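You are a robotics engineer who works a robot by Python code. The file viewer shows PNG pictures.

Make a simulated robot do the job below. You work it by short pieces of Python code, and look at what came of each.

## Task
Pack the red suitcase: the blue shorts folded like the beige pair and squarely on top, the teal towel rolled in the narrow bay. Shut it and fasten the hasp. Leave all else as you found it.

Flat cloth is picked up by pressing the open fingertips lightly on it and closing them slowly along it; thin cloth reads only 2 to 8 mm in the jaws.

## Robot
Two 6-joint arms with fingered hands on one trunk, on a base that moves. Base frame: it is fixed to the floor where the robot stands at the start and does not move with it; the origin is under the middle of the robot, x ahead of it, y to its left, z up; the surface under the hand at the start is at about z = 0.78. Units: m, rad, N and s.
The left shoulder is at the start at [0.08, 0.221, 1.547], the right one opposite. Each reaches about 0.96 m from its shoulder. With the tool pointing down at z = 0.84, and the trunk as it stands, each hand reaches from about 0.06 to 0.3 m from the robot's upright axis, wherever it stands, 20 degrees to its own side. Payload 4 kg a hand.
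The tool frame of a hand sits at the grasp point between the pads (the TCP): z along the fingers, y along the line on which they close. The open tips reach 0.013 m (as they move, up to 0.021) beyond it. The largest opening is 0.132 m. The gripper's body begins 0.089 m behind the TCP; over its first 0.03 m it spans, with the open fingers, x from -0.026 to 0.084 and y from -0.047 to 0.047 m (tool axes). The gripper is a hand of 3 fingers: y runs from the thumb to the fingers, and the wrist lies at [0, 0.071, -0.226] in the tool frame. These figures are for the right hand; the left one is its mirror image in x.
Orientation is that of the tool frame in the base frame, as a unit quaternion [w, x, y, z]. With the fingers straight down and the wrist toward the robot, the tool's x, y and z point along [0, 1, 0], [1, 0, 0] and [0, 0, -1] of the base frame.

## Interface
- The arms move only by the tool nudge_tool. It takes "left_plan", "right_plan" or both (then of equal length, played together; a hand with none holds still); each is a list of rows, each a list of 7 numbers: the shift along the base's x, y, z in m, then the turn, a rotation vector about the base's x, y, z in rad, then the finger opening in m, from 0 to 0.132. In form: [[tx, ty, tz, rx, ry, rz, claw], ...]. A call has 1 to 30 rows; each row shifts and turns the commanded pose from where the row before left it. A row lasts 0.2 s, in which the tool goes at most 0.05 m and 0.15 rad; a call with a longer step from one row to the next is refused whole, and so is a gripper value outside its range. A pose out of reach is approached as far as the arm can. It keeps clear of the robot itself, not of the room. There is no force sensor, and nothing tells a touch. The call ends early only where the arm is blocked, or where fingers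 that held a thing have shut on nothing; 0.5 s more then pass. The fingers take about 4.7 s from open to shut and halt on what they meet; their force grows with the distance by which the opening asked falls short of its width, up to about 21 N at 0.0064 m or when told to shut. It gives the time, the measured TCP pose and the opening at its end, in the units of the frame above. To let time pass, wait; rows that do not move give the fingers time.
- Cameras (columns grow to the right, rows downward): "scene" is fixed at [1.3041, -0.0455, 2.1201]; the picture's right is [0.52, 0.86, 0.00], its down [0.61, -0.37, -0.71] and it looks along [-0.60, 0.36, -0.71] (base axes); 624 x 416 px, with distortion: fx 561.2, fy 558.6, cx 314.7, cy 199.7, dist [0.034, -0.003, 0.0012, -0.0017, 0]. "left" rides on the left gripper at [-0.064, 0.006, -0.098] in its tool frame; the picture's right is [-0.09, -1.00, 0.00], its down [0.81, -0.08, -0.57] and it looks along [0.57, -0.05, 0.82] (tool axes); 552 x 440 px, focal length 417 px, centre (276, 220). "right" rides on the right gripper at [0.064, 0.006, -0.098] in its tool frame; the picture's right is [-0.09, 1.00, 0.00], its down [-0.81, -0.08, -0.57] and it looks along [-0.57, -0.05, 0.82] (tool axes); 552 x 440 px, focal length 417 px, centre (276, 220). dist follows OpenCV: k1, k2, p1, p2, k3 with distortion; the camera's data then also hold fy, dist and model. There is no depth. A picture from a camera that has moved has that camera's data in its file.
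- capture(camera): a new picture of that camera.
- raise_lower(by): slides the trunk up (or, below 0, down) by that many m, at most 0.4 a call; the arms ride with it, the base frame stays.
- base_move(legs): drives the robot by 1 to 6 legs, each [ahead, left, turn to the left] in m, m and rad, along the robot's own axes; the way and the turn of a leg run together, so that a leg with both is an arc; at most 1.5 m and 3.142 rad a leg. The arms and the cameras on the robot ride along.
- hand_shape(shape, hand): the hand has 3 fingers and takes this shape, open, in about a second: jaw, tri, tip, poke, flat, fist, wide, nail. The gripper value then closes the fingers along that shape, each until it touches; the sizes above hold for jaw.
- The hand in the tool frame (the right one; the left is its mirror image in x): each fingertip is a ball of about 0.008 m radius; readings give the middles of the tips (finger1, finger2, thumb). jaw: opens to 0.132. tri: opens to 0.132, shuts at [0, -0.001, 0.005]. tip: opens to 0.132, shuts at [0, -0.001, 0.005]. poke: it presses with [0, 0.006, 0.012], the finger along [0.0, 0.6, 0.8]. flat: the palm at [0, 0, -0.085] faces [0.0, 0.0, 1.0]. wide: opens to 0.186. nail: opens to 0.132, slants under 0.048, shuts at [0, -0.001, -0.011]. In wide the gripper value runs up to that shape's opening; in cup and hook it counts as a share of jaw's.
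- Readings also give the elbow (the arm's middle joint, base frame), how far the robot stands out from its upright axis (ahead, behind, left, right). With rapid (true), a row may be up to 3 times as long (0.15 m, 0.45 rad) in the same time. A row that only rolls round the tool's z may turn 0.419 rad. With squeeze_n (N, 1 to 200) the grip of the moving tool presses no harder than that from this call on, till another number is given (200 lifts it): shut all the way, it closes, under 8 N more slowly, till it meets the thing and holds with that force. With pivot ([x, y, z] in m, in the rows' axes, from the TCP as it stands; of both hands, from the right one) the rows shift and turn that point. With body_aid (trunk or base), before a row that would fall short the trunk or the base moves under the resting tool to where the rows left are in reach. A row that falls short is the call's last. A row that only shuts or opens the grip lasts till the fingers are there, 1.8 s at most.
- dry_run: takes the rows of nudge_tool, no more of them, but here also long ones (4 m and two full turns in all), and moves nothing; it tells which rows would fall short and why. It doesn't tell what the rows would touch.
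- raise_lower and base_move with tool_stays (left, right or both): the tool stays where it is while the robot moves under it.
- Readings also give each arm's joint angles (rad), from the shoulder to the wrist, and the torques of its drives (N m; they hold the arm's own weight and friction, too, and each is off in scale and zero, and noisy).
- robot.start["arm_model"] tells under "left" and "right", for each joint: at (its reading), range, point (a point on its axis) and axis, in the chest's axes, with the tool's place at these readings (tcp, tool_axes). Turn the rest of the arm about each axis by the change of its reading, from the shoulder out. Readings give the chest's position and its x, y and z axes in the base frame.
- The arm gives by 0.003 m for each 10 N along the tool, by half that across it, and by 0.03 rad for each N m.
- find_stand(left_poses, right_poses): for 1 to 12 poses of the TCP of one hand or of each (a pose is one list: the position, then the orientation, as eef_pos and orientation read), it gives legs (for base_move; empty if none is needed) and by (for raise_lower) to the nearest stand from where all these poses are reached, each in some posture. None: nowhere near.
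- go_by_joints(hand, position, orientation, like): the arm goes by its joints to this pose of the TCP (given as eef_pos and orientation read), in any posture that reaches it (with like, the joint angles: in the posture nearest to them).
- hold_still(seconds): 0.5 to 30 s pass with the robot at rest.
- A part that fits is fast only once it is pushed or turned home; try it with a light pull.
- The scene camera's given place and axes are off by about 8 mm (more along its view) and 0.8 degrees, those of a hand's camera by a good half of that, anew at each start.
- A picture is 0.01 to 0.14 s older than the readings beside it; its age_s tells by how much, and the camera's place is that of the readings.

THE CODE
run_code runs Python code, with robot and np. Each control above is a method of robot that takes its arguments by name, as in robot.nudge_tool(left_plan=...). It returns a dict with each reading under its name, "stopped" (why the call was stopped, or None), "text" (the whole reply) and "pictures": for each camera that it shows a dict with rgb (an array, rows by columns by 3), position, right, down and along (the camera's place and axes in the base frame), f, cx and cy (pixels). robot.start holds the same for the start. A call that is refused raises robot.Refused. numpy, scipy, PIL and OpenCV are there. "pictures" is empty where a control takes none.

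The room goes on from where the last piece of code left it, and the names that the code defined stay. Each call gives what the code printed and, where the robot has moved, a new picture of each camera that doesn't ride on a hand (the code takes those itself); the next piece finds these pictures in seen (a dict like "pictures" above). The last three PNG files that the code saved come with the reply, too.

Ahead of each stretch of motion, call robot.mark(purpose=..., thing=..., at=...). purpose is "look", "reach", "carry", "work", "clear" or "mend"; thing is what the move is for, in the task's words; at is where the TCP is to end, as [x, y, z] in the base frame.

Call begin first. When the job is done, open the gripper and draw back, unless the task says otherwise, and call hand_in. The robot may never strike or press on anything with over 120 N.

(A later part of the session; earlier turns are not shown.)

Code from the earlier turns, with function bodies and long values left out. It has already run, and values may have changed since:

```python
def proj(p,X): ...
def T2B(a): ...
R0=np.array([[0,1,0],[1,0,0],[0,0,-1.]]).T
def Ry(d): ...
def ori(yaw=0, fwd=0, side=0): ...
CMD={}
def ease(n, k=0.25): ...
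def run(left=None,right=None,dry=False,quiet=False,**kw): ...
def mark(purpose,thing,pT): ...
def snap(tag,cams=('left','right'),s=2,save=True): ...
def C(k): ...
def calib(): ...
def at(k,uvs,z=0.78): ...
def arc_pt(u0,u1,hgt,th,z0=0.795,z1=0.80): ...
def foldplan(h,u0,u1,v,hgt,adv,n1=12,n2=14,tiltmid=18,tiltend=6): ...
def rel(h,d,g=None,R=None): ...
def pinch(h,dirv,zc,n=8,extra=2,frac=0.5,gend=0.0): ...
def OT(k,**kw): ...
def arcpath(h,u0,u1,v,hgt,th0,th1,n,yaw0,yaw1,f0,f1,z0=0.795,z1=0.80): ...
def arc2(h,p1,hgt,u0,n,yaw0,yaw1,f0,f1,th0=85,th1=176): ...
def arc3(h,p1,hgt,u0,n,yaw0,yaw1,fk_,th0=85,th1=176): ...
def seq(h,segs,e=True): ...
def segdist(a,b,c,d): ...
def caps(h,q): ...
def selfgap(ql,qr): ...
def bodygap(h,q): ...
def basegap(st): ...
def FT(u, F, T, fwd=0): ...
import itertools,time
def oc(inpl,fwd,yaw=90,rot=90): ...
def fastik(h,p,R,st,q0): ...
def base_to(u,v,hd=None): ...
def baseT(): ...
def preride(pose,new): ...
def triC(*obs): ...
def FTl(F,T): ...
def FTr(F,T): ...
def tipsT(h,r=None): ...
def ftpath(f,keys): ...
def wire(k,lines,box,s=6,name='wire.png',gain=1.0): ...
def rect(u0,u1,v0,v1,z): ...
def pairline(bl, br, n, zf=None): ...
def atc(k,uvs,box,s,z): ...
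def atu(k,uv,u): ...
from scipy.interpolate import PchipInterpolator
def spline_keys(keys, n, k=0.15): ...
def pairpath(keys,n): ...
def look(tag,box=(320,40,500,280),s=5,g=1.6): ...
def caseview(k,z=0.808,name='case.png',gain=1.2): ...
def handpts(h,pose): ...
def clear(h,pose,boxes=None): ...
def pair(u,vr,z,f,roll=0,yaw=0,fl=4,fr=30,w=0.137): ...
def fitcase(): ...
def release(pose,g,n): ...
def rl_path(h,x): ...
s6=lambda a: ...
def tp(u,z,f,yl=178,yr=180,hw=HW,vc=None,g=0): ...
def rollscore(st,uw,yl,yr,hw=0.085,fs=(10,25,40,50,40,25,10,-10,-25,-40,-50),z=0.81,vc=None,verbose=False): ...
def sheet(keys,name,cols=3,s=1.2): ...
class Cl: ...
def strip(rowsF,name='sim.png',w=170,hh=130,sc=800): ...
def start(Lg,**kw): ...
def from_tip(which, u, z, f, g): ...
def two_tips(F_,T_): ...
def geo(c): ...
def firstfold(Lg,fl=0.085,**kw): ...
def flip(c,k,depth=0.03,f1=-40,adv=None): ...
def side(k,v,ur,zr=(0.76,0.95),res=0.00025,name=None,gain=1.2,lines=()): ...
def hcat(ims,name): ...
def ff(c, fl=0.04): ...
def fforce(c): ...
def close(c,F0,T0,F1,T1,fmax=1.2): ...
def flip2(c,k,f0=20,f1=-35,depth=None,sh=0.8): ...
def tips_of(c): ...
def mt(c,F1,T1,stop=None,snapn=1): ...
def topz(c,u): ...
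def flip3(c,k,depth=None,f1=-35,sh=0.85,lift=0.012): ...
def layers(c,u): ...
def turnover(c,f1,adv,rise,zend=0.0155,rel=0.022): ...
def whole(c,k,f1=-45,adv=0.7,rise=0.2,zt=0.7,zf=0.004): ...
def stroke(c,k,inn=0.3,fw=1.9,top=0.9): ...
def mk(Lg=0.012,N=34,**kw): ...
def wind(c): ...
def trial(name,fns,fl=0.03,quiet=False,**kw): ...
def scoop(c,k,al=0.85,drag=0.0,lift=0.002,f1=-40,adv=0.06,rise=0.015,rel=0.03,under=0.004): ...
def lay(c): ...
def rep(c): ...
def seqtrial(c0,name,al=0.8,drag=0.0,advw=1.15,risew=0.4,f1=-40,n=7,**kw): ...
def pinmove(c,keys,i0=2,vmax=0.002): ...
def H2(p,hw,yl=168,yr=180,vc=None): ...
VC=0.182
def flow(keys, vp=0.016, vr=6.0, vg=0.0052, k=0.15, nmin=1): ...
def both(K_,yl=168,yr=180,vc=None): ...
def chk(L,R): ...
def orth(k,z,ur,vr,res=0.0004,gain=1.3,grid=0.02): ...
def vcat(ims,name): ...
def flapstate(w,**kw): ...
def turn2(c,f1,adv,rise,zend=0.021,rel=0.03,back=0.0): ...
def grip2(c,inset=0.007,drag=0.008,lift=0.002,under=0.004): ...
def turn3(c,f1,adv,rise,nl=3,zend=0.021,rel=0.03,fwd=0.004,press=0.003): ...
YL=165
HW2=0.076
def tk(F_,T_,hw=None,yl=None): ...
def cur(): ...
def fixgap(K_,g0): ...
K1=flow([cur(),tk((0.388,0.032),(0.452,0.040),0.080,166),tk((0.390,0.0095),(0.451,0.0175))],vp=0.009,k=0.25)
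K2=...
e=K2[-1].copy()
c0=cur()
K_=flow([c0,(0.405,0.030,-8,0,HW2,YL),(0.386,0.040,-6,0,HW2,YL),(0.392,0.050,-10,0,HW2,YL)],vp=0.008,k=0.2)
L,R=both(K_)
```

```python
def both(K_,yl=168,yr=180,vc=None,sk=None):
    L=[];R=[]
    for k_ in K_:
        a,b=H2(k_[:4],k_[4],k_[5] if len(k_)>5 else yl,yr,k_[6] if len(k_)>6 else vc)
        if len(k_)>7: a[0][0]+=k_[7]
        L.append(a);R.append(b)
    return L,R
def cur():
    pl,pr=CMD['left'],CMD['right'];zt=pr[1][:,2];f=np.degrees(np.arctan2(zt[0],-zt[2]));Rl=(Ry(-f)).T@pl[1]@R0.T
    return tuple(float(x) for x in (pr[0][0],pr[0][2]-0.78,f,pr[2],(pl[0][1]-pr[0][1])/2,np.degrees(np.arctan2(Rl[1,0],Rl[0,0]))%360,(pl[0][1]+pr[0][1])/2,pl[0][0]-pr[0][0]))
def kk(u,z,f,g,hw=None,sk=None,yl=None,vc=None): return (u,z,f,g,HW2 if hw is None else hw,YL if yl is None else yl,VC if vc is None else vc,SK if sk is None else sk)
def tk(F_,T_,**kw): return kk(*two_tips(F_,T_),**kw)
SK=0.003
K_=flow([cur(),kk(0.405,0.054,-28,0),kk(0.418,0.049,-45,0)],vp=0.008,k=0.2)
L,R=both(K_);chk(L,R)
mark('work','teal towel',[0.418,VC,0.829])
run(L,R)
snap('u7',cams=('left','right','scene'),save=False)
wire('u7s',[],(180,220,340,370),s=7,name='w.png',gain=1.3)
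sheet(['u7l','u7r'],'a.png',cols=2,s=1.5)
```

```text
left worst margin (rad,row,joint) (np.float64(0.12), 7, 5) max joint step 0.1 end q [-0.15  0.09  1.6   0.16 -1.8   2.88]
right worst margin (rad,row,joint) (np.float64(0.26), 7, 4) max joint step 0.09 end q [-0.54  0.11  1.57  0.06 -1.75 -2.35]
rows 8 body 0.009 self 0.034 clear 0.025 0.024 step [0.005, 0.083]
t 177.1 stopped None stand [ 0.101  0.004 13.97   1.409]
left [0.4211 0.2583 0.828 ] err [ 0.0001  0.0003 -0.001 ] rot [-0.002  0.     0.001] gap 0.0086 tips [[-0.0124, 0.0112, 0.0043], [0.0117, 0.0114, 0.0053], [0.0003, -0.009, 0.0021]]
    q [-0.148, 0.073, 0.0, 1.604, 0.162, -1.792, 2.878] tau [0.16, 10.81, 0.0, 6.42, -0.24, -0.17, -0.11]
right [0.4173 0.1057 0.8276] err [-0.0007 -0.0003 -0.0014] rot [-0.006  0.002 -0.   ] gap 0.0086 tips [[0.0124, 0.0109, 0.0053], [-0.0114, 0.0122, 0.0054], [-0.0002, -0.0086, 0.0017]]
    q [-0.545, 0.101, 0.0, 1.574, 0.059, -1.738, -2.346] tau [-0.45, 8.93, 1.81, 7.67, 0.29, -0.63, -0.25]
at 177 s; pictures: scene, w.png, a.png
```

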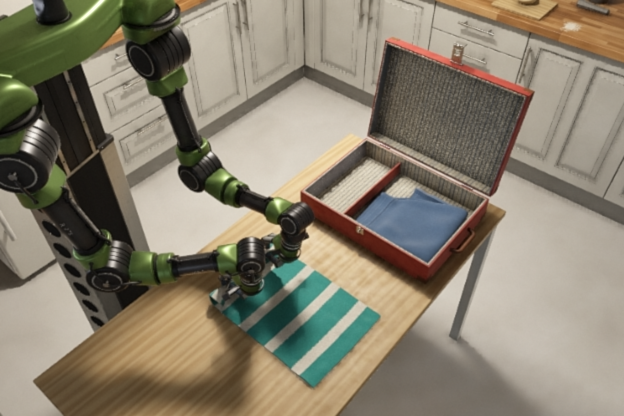

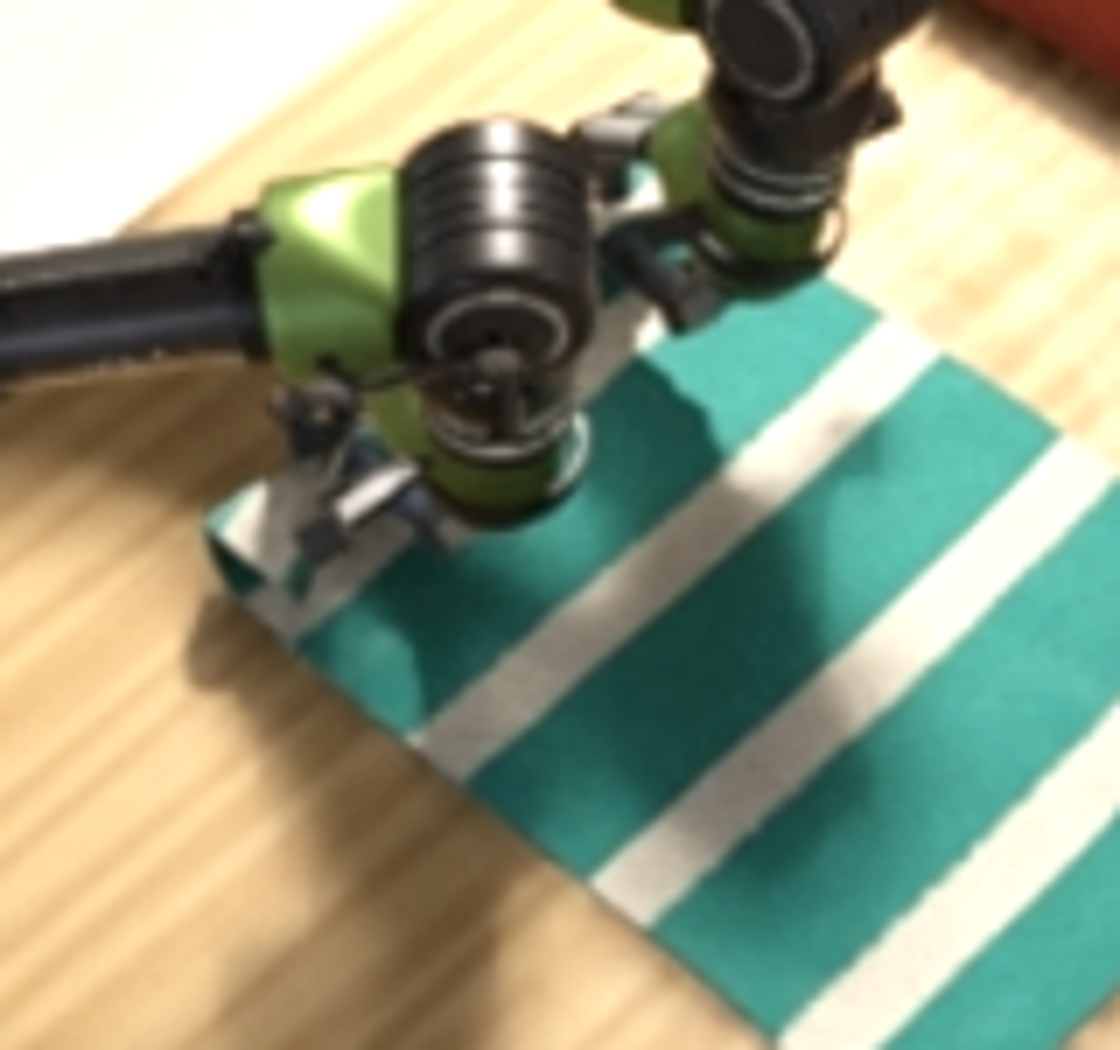

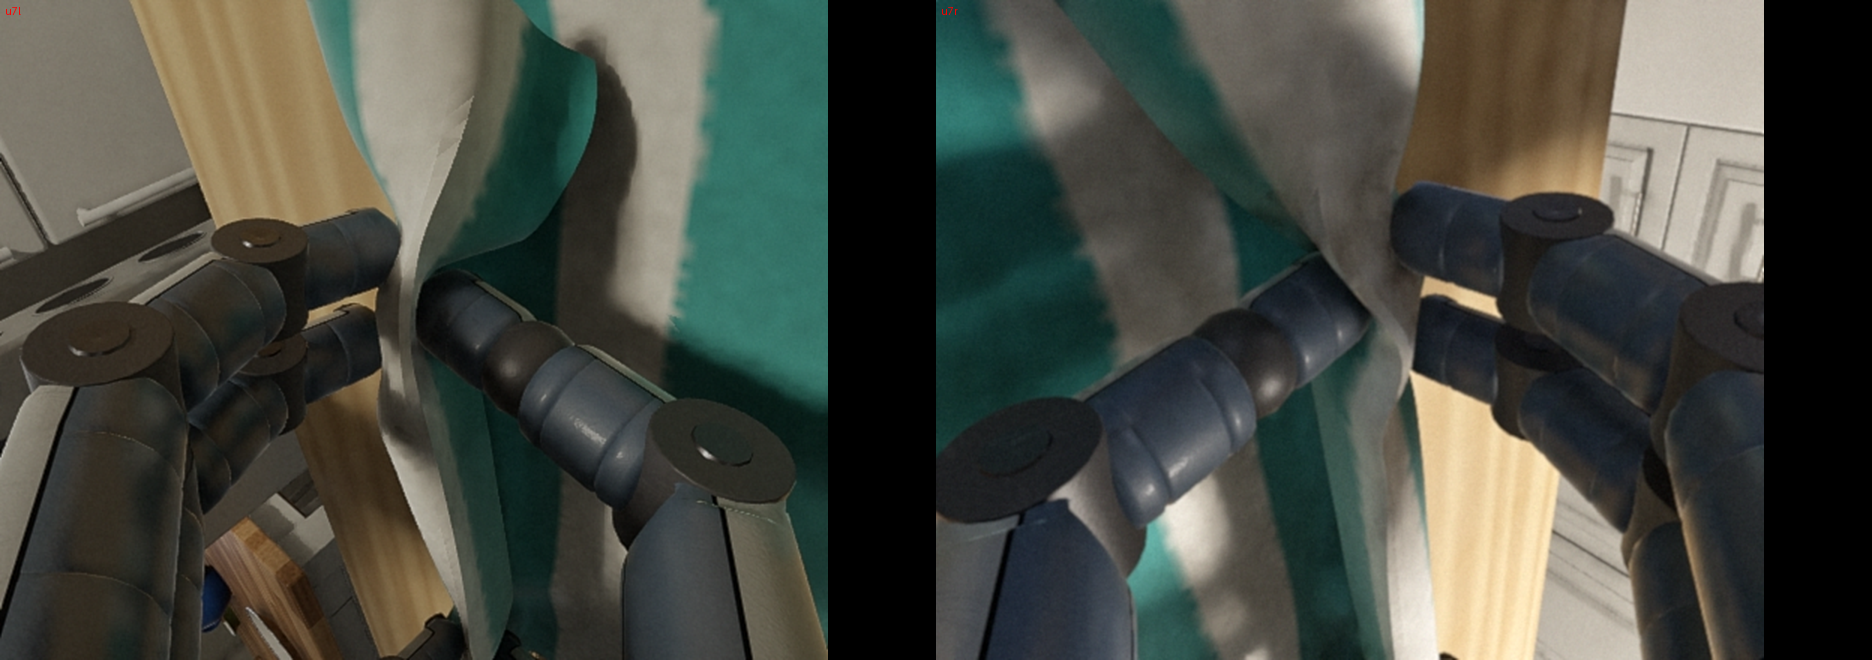

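```python
def ftips(k_): S=Cl.digits(*k_[:4])[0];return S[0],S[13]
e=kk(0.429,0.0318,-35,0.009);F0,T0=ftips(e);print(F0,T0)
K1=flow([cur(),kk(0.426,0.039,-41,0),kk(0.429,0.0318,-35,0)],vp=0.006,k=0.2)
r0=list(e);r0[3]=0.0105
K2=flow([r0,tk((F0[0]+0.001,0.027),(T0[0]+0.012,0.0205)),tk((F0[0]+0.002,0.0245),(T0[0]+0.026,0.021)),tk((F0[0]-0.006,0.045),(T0[0]+0.036,0.045),hw=0.085),tk((0.392,0.062),(0.478,0.064),hw=0.108,yl=167)],vp=0.012,k=0.08)
K2[0,3]=max(K2[0,3],0.0135)
K_=np.vstack([K1,fixgap(K2,0)]);print(np.round(K_[:,:5],4).tolist())
L,R=both(K_);chk(L,R)
mark('work','teal towel',[0.429,VC,0.812])
run(L,R)
def views(tag,ur,z=0.795):
    snap(tag,cams=('left','right','scene'),save=False)
    c_=proj(C(tag+'s'),T2B(np.array([[np.mean(ur)+0.02,VC,0.8]])))[0].astype(int)
    wire(tag+'s',[],(c_[0]-75,c_[1]-70,c_[0]+75,c_[1]+70),s=7,name='w.png',gain=1.3)
    sheet([tag+'l',tag+'r'],'a.png',cols=2,s=1.5)
    vcat([orth(tag+k,z,ur,(VC-0.18,VC+0.18),res=0.0003) for k in 'lrs'],'o.png')
views('u8',(0.37,0.49))
```

```text
[0.4162 0.0353] [0.4367 0.0209]
[[0.4203, 0.0468, -44.6183, 0.0, 0.076], [0.4234, 0.0431, -43.1347, 0.0, 0.076], [0.4259, 0.0391, -41.0492, 0.0, 0.076], [0.428, 0.0348, -37.8215, 0.0, 0.076], [0.429, 0.0318, -35.0, 0.0, 0.076], [0.4292, 0.0312, -31.0937, 0.0135, 0.076], [0.43, 0.0301, -24.4833, 0.0135, 0.076], [0.4313, 0.0292, -18.7425, 0.0135, 0.076], [0.4329, 0.0285, -13.9551, 0.0135, 0.076], [0.4348, 0.0279, -10.1537, 0.0174, 0.076], [0.4383, 0.0275, -7.0379, 0.0224, 0.076], [0.4407, 0.0272, -4.7057, 0.028, 0.076], [0.441, 0.0298, -3.0107, 0.033, 0.0768], [0.4413, 0.0368, -1.5731, 0.0379, 0.0792], [0.4414, 0.0448, -0.4991, 0.0428, 0.0825], [0.4414, 0.0507, 0.116, 0.0477, 0.0858], [0.4409, 0.0552, 0.5444, 0.0526, 0.0896], [0.4397, 0.0593, 0.9017, 0.0575,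 0.0941], [0.4381, 0.063, 1.1648, 0.0625, 0.0991], [0.4361, 0.0661, 1.3105, 0.0674, 0.1048], [0.4349, 0.0675, 1.3322, 0.0674, 0.108]]
left worst margin (rad,row,joint) (np.float64(0.12), 0, 5) max joint step 0.1 end q [ 0.04 -0.34  2.11  0.36 -1.14  2.59]
right worst margin (rad,row,joint) (np.float64(0.27), 0, 4) max joint step 0.1 end q [-0.87 -0.22  2.02 -0.64 -1.46 -2.07]
rows 21 body 0.008 self 0.034 clear 0.011 0.011 step [0.008, 0.109]
t 182.3 stopped None stand [ 0.1    0.004 13.97   1.409]
left [0.4388 0.2899 0.846 ] err [ 0.001  -0.0001 -0.0015] rot [-0.003  0.008 -0.001] gap 0.067 tips [[-0.0113, 0.042, 0.0058], [0.0119, 0.0408, 0.0054], [0.0001, -0.0421, 0.0047]]
    q [0.033, -0.344, 0.0, 2.105, 0.356, -1.136, 2.59] tau [-0.26, 2.51, 0.11, 6.91, 0.18, 0.63, -0.04]
right [0.4342 0.0735 0.8461] err [-0.0007 -0.0005 -0.0014] rot [-0.004 -0.002 -0.004] gap 0.0663 tips [[0.0117, 0.0404, 0.0046], [-0.0121, 0.0413, 0.0049], [0.0001, -0.0422, 0.0046]]
    q [-0.878, -0.227, 0.0, 2.011, -0.646, -1.452, -2.049] tau [-0.5, 3.49, 1.74, 8.6, -0.15, -0.07, -0.12]
at 182 s; pictures: scene, w.png, a.png, o.png
```

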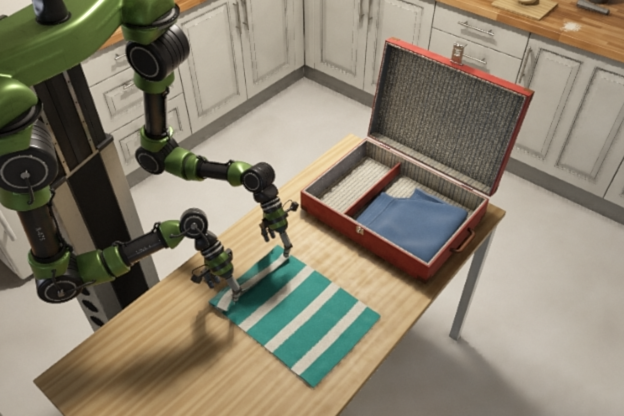

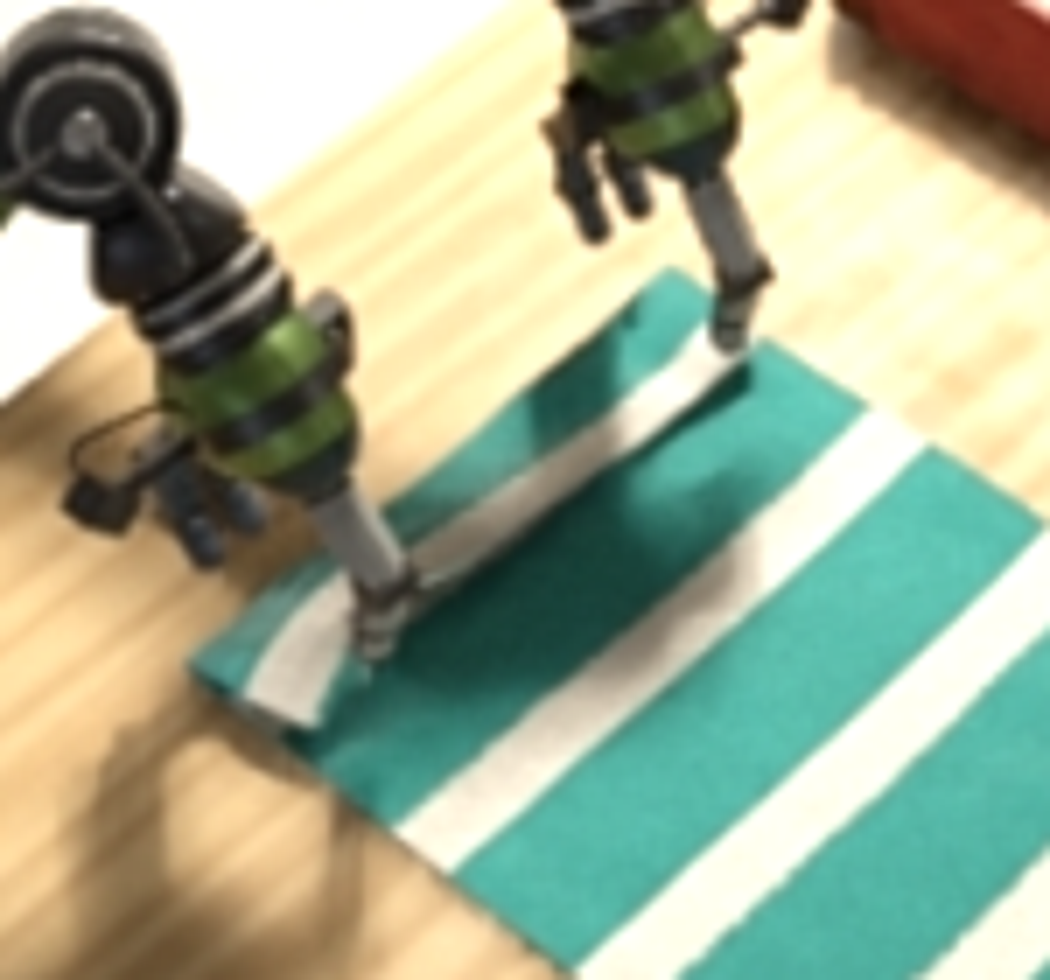

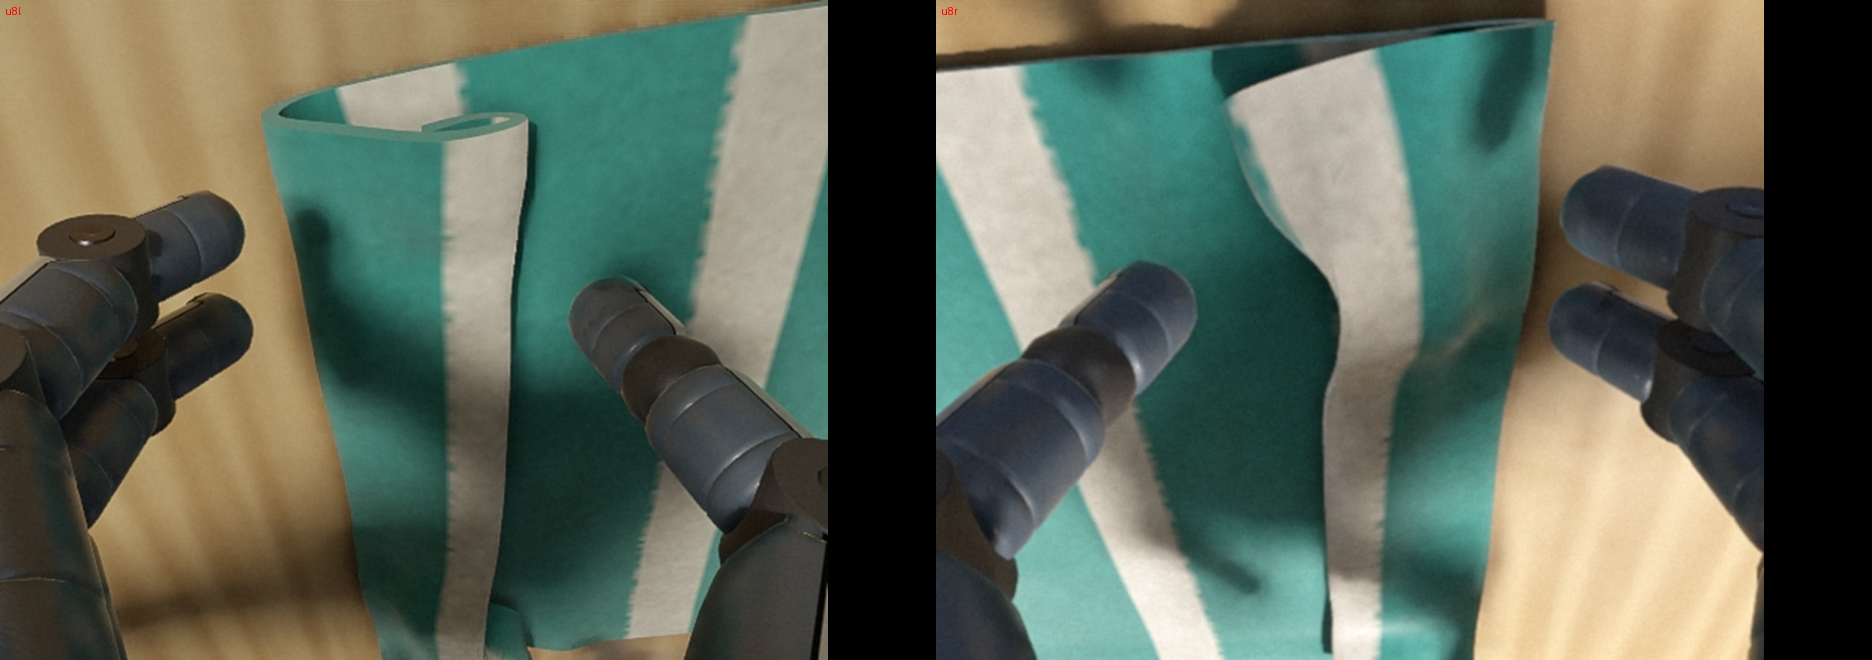

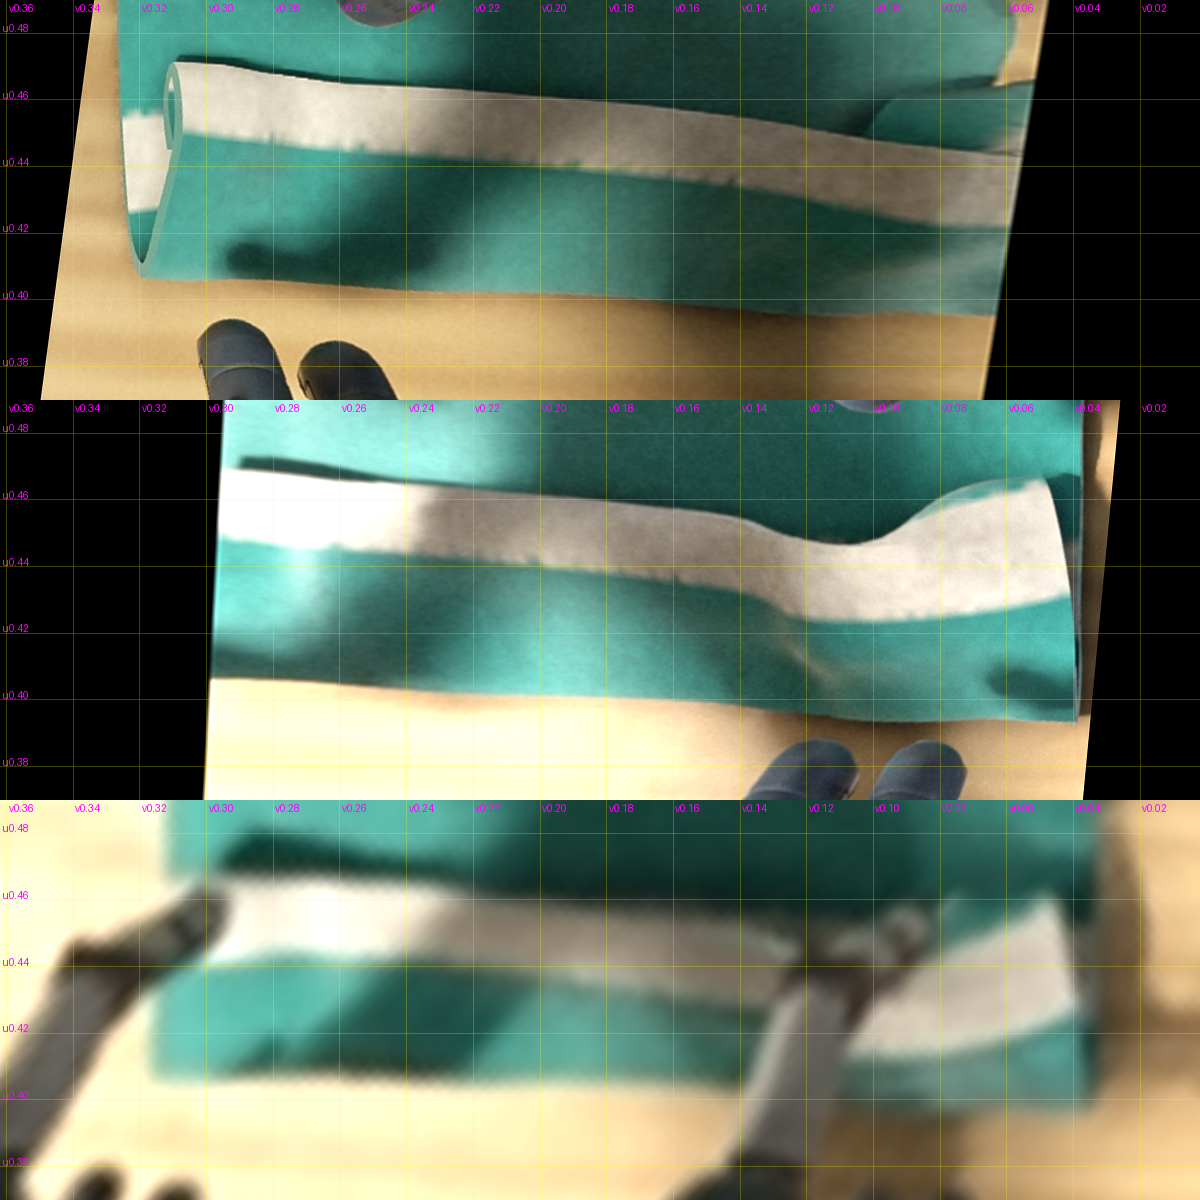

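```python
def loopstate(w,inner,**kw):
    c=Cl(Ltot=0.497,**kw);c.kf=500.;c.kc=6000.;t=c.t;r1=0.0045;r2=(2*r1+t)/2
    P_=[(w-t/2-r1-inner+0.006,1.5*t),(w-t/2-r1,1.5*t)]+[(w-t/2-r1+r1*np.sin(b),1.5*t+r1-r1*np.cos(b)) for b in np.linspace(0.3,np.pi,8)]
    P_+=[(t/2+r2-r2*np.sin(b),t/2+r2+r2*np.cos(b)) for b in np.linspace(0,np.pi,9)]+[(0.7,t/2)]
    P_=np.array(P_);d=np.r_[0,np.cumsum(np.linalg.norm(np.diff(P_,axis=0),axis=1))];s_=np.arange(c.N)*c.l*1.0
    c.x=np.c_[np.interp(s_,d,P_[:,0]),np.interp(s_,d,P_[:,1])];c.hp=(0,0.2,0,0.05);c.rest(30);return c
def gripw(c,share=0.7,zt=0.016,zf=0.012,stop=3.5):
    # whole-bundle grip; share = part of the closing done by the thumb
    un,uf,hb=geo(c);T0=np.array((uf+0.012,zt));F0=np.array((un-0.012,0.0095))
    a=two_tips(F0,T0);up=(a[0],a[1]+0.025,a[2],a[3]);c.hp=up;c.S=c.digits(*up);c.move([a],vmax=0.003,snapn=0)
    d=T0[0]-F0[0]-0.020;T1=np.array((T0[0]-d*share,zt+0.001));F1=np.array((F0[0]+d*(1-share),zf))
    mt(c,(F0+F1)/2*[1,0]+[0,0.0095],(T0+T1)/2);mt(c,F1,T1,stop=stop)
t0=time.time()
KW=(dict(N=34,Lg=0.013,t=0.0048,mu_c=0.8,mu_t=0.4),dict(N=42,Lg=0.014,t=0.0048,mu_c=0.5,mu_t=0.5),dict(N=56,Lg=0.013,t=0.0048,mu_c=0.8,mu_t=0.6))
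CS=[loopstate(0.061,0.028,**kw) for kw in KW];print([rep(c) for c in CS]);rowsF=[]
for c0 in CS:
    F_=[(c0.x,None)]
    for share,zt,zf in [(0.9,0.0155,0.014),(0.5,0.0155,0.014),(0.5,0.0155,0.022),(0.15,0.0155,0.018)]:
        c=c0.copy();gripw(c,share,zt,zf);F_+=c.frames[-2:]
    rowsF.append(F_)
strip(rowsF,'s1.png',w=200,hh=130,sc=1500);print(time.time()-t0)
```

```text
['360 n2.56 w59 h12', '360 n2.83 w52 h19', '360 n2.61 w54 h18']
9.110745668411255
at 182 s; pictures: s1.png
```

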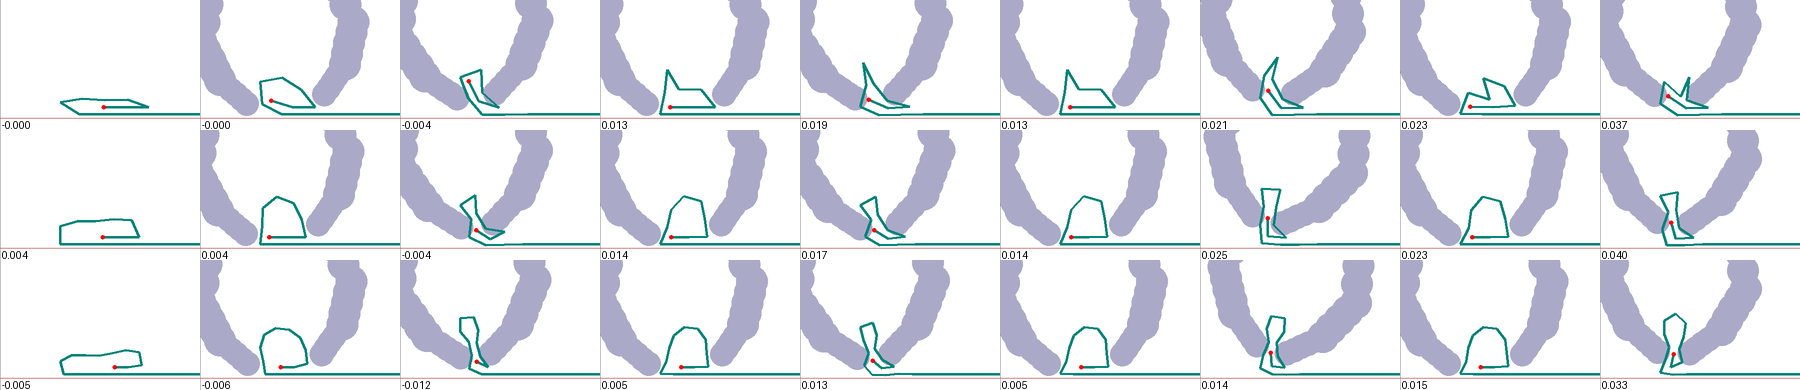

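```python
def turn4(c,f1,adv,rise,zend=0.021,rel=0.032,fwd=0.0,zf=None):
    u,z,f,g=c.hp;tb=tips_of(c)[1];e=from_tip('t',tb[0]+adv,zend,f1,g);ks=[]
    for s in (0.25,0.5,0.75,1): ks.append((u+(e[0]-u)*s,z+(e[1]-z)*s+rise*np.sin(np.pi*s),f+(f1-f)*s,g))
    c.move(ks[:1],snapn=0,vmax=0.002);c.move(ks[1:2],vmax=0.002);c.move(ks[2:3],snapn=0,vmax=0.002);c.move(ks[3:],vmax=0.002);F0,T0=tips_of(c);zf=F0[1] if zf is None else zf
    mt(c,(F0[0]+fwd,zf),(T0[0]+rel,zend))
    F0,T0=tips_of(c);mt(c,F0+[0,0.03],T0+[0.008,0.035],snapn=0);c.rest(12)
t0=time.time();G=[]
for c0 in CS:
    c=c0.copy();gripw(c,0.5,0.0155,0.018);G.append(c);print(np.round(c.hp,4))
rowsF=[]
for adv,rise,f1 in [(0.025,0.004,-40),(0.035,0.004,-40),(0.035,0.012,-40),(0.045,0.008,-40),(0.055,0.012,-40)]:
    o=[];F_=[]
    for c0 in G:
        c=c0.copy();turn4(c,f1,adv,rise,zf=0.030,rel=0.036);o.append(rep(c));F_+=c.frames[0:2]+c.frames[3:]
    print(adv,rise,f1,o);rowsF.append(F_)
strip(rowsF,'s1.png',w=170,hh=120,sc=1300);print(time.time()-t0)
```

```text
[0.0296 0.0208 0.4585 0.0108]
[ 0.0301  0.021  -0.3862  0.0087]
[ 0.0223  0.0217 -4.2892  0.0041]
0.025 0.004 -40 ['510 n3.30 w55 h20', '360 n2.94 w51 h19', '360 n2.47 w56 h19']
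0.035 0.004 -40 ['503 n3.43 w54 h21', '360 n2.89 w57 h17', '360 n2.56 w59 h17']
0.035 0.012 -40 ['490 n3.53 w52 h23', '360 n3.22 w54 h18', '360 n2.55 w59 h17']
0.045 0.008 -40 ['508 n3.38 w55 h20', '360 n2.70 w64 h16', '360 n2.63 w64 h17']
0.055 0.012 -40 ['502 n3.31 w58 h21', '360 n2.73 w66 h16', '360 n2.62 w68 h18']
20.17594838142395
at 182 s; pictures: s1.png
```

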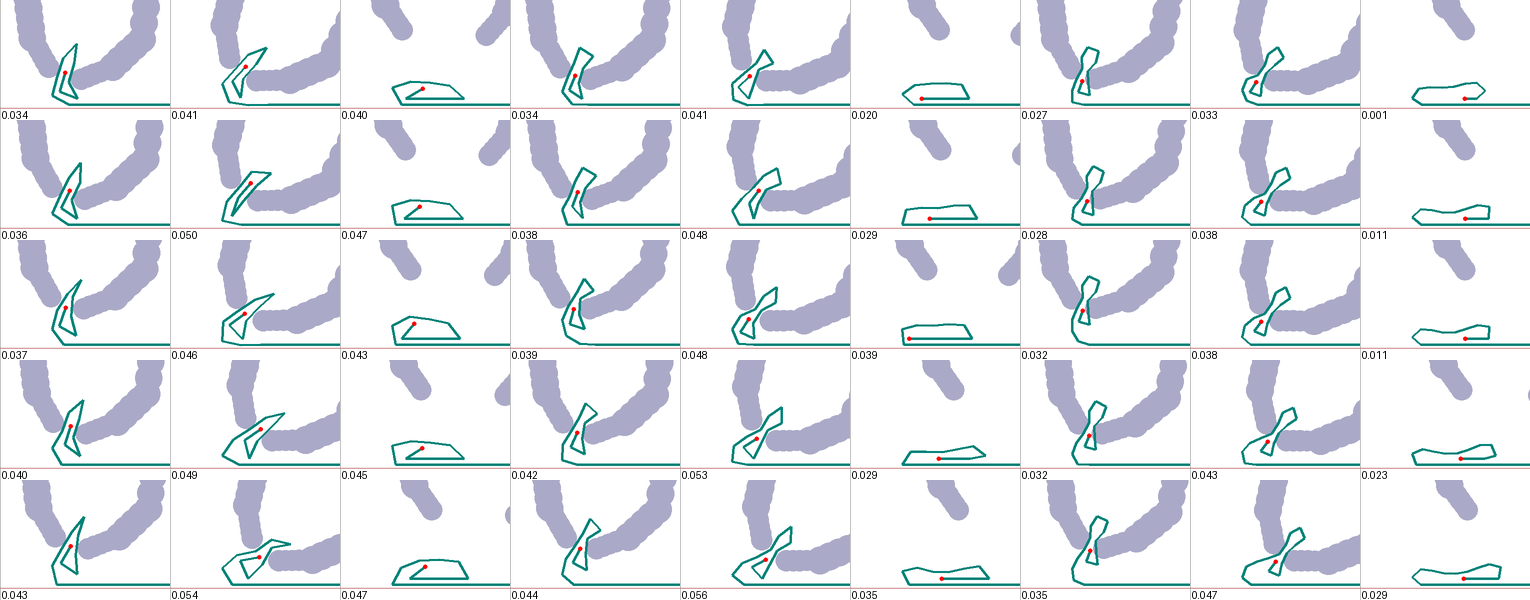

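```python
KW=(dict(N=34,Lg=0.012,t=0.0048,mu_c=0.8,mu_t=0.4),dict(N=41,Lg=0.012,t=0.0048,mu_c=0.6,mu_t=0.5),dict(N=49,Lg=0.0125,t=0.0048,mu_c=0.8,mu_t=0.6))
CS=[loopstate(0.062,0.029,**kw) for kw in KW];print([rep(c) for c in CS])
def cyc(c,p):
    gripw(c,p['share'],p['zt'],p['zf']);turn4(c,p['f1'],p['adv'],p['rise'],zend=p['zend'],zf=p['zr'],fwd=p['fwd'],rel=0.034+p['fwd'])
rng=np.random.default_rng(1);RES=[]
def search(T_):
    t0=time.time()
    while time.time()-t0<T_:
        p=dict(share=rng.uniform(0.1,1.0),zt=rng.choice([0.0142,0.015]),zf=rng.uniform(0.012,0.028),f1=-38,adv=rng.uniform(0.03,0.06),rise=rng.uniform(0.0,0.016),zend=0.020,zr=rng.uniform(0.025,0.03),fwd=rng.uniform(0,0.02));o=[]
        for c0 in CS:
            c=c0.copy();cyc(c,p);g=geo(c);o.append((c.turn(),lay(c),g[1]-g[0]))
            if len(o)==1 and o[0][1]<2.9: break
        RES.append((np.mean([x[1] for x in o]),p,o))
search(150)
RES.sort(key=lambda r:-r[0]);print(len(RES))
for s,p,o in RES[:12]: print(round(s,2),{k:round(float(v),3) for k,v in p.items()},[(a,round(float(b),2),int(c_*1000)) for a,b,c_ in o])
```

```text
['360 n2.61 w59 h13', '360 n2.57 w59 h14', '360 n2.62 w55 h16']
55
3.06 {'share': 0.81, 'zt': 0.014, 'zf': 0.019, 'f1': -38.0, 'adv': 0.034, 'rise': 0.006, 'zend': 0.02, 'zr': 0.026, 'fwd': 0.005} [(360, 3.2, 47), (360, 2.99, 56), (360, 2.99, 57)]
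3.02 {'share': 0.658, 'zt': 0.014, 'zf': 0.018, 'f1': -38.0, 'adv': 0.058, 'rise': 0.01, 'zend': 0.02, 'zr': 0.028, 'fwd': 0.001} [(368, 3.15, 49), (518, 3.06, 66), (360, 2.84, 67)]
2.98 {'share': 0.804, 'zt': 0.015, 'zf': 0.013, 'f1': -38.0, 'adv': 0.059, 'rise': 0.009, 'zend': 0.02, 'zr': 0.029, 'fwd': 0.011} [(360, 2.98, 53), (508, 3.19, 62), (360, 2.77, 65)]
2.97 {'share': 0.887, 'zt': 0.014, 'zf': 0.013, 'f1': -38.0, 'adv': 0.058, 'rise': 0.01, 'zend': 0.02, 'zr': 0.026, 'fwd': 0.002} [(370, 3.31, 45), (360, 2.62, 72), (360, 2.99, 62)]
2.97 {'share': 0.825, 'zt': 0.015, 'zf': 0.016, 'f1': -38.0, 'adv': 0.038, 'rise': 0.013, 'zend': 0.02, 'zr': 0.029, 'fwd': 0.003} [(360, 3.1, 50), (360, 2.79, 62), (360, 3.02, 51)]
2.95 {'share': 0.724, 'zt': 0.014, 'zf': 0.02, 'f1': -38.0, 'adv': 0.039, 'rise': 0.006, 'zend': 0.02, 'zr': 0.03, 'fwd': 0.004} [(360, 3.22, 47), (360, 2.81, 61), (360, 2.82, 62)]
2.95 {'share': 0.517, 'zt': 0.015, 'zf': 0.017, 'f1': -38.0, 'adv': 0.031, 'rise': 0.013, 'zend': 0.02, 'zr': 0.025, 'fwd': 0.002} [(360, 2.9, 55), (360, 2.91, 60), (360, 3.03, 50)]
2.94 {'share': 0.799, 'zt': 0.014, 'zf': 0.022, 'f1': -38.0, 'adv': 0.058, 'rise': 0.001, 'zend': 0.02, 'zr': 0.028, 'fwd': 0.009} [(360, 3.13, 49), (518, 3.03, 67), (360, 2.66, 72)]
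2.92 {'share': 0.826, 'zt': 0.014, 'zf': 0.015, 'f1': -38.0, 'adv': 0.049, 'rise': 0.003, 'zend': 0.02, 'zr': 0.026, 'fwd': 0.01} [(360, 3.2, 47), (518, 2.78, 69), (360, 2.78, 64)]
2.91 {'share': 0.829, 'zt': 0.014, 'zf': 0.021, 'f1': -38.0, 'adv': 0.036, 'rise': 0.016, 'zend': 0.02, 'zr': 0.026, 'fwd': 0.005} [(360, 3.27, 46), (360, 2.58, 70), (360, 2.88, 60)]
2.91 {'share': 0.65, 'zt': 0.014, 'zf': 0.013, 'f1': -38.0, 'adv': 0.036, 'rise': 0.011, 'zend': 0.02, 'zr': 0.028, 'fwd': 0.003} [(360, 3.05, 51), (360, 2.83, 54), (360, 2.83, 50)]
2.9 {'share': 0.424, 'zt': 0.015, 'zf': 0.013, 'f1': -38.0, 'adv': 0.048, 'rise': 0.004, 'zend': 0.02, 'zr': 0.026, 'fwd': 0.006} [(360, 2.98, 68), (360, 2.94, 64), (360, 2.77, 64)]
at 182 s; pictures: none, as the robot has not moved
```

```python
YAW={'left':166,'right':180}
def curh(h):
    p,R_,g=CMD[h];zt=R_[:,2];f=np.degrees(np.arctan2(zt[0],-zt[2]));Rl=(Ry(-f)).T@R_@R0.T
    return [float(x) for x in (p[0],p[2]-0.78,f,g,p[1],np.degrees(np.arctan2(Rl[1,0],Rl[0,0]))%360)]
def cur2(): return curh('left')+curh('right')
VV={'left':0.283,'right':0.078}
def k2(l,r,vl=None,vr=None): return [*l,VV['left'] if vl is None else vl,YAW['left'],*r,VV['right'] if vr is None else vr,YAW['right']]
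def t2(Fl,Tl,Fr,Tr,**kw): return k2(two_tips(Fl,Tl),two_tips(Fr,Tr),**kw)
def flow2(keys,vp=0.012,vr=6.0,vg=0.0052,k=0.15):
    K=np.array(keys,float);D=np.diff(K,axis=0);ts=[np.full(len(D),0.5)]
    for o in (0,6): ts+=[np.sqrt(D[:,o]**2+D[:,o+1]**2+D[:,o+4]**2)/vp,np.hypot(D[:,o+2],D[:,o+5])/vr,np.abs(D[:,o+3])/vg]
    T_=np.r_[0,np.cumsum(np.maximum.reduce(ts))];n=int(np.ceil(T_[-1]/(1-k)));return PchipInterpolator(T_/T_[-1],K)(ease(n,k))
def paths(K_):
    K_=np.array(K_,float);out=[]
    for h,o in (('left',0),('right',6)):
        g=CMD[h][2];P_=[]
        for k_ in K_:
            u,z,f,g1,v,y=k_[o:o+6]
            if g==0 and 0<g1<0.0135: g1=0.0135
            if abs(g1-g)>=0.003 or g1==0: g=g1
            P_.append((np.array([u,v,0.78+z]),ori(y,f),g))
        out.append(P_)
    return out
def shut(K_,n=2):
    e=K_[-1].copy();e[3]=e[9]=0;return np.vstack([K_]+[e]*n)
a=t2((0.393,0.0100),(0.481,0.0153),(0.381,0.0100),(0.478,0.0153))
K1=flow2([cur2(),t2((0.393,0.032),(0.481,0.037),(0.381,0.032),(0.478,0.037),vl=0.284,vr=0.077),a],vp=0.010,k=0.25)
K2=flow2([a,t2((0.399,0.0100),(0.452,0.0153),(0.390,0.0100),(0.447,0.0153)),t2((0.404,0.019),(0.424,0.0163),(0.398,0.019),(0.418,0.0163))],vg=0.0052,vr=5,k=0.01)
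K_=shut(np.vstack([K1,K2]),1);L,R=paths(K_);chk(L,R);print([round(p[2],4) for p in R])
mark('reach','teal towel',[0.41,VC,0.802])
run(L,R,squeeze_n=10)
views('u9',(0.37,0.49),z=0.80)
```

```text
left worst margin (rad,row,joint) (np.float64(0.38), 21, 5) max joint step 0.06 end q [ 0.   -0.31  1.99  0.3  -1.19  2.62]
right worst margin (rad,row,joint) (np.float64(0.56), 0, 4) max joint step 0.05 end q [-0.84 -0.2   1.9  -0.5  -1.43 -2.05]
rows 23 body 0.018 self 0.093 clear 0.001 0.001 step [0.009, 0.047]
[np.float64(0.0674), np.float64(0.0758), np.float64(0.0798), np.float64(0.0798), np.float64(0.0798), np.float64(0.0798), np.float64(0.0798), np.float64(0.076), np.float64(0.0709), np.float64(0.0658), np.float64(0.0606), np.float64(0.0555), np.float64(0.0504), np.float64(0.0452), np.float64(0.0401), np.float64(0.035), np.float64(0.0298), np.float64(0.0247), np.float64(0.0196), np.float64(0.0144), np.float64(0.0093), np.float64(0.0042), np.float64(0.0)]
t 187.9 stopped None stand [ 0.1    0.004 13.97   1.409]
left [0.4154 0.2834 0.801 ] err [ 0.0008  0.0004 -0.0011] rot [-0.005  0.002 -0.001] gap 0.0116 tips [[-0.0119, 0.0104, 0.0039], [0.0108, 0.01, 0.0039], [0.0007, -0.0103, 0.0022]]
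    q [0.003, -0.319, 0.0, 1.979, 0.309, -1.18, 2.615] tau [0.72, 2.14, 0.22, 7.03, 0.2, 0.42, -0.09]
right [0.4086 0.0778 0.8015] err [ 0.     -0.0002 -0.0006] rot [-0.002 -0.    -0.005] gap 0.0092 tips [[0.0116, 0.0094, 0.0038], [-0.0118, 0.01, 0.0044], [-0.0004, -0.0097, 0.0015]]
    q [-0.852, -0.211, 0.0, 1.892, -0.504, -1.422, -2.032] tau [-1.16, 3.07, 1.56, 8.27, -0.11, -0.08, -0.06]
at 188 s; pictures: scene, w.png, a.png, o.png
```

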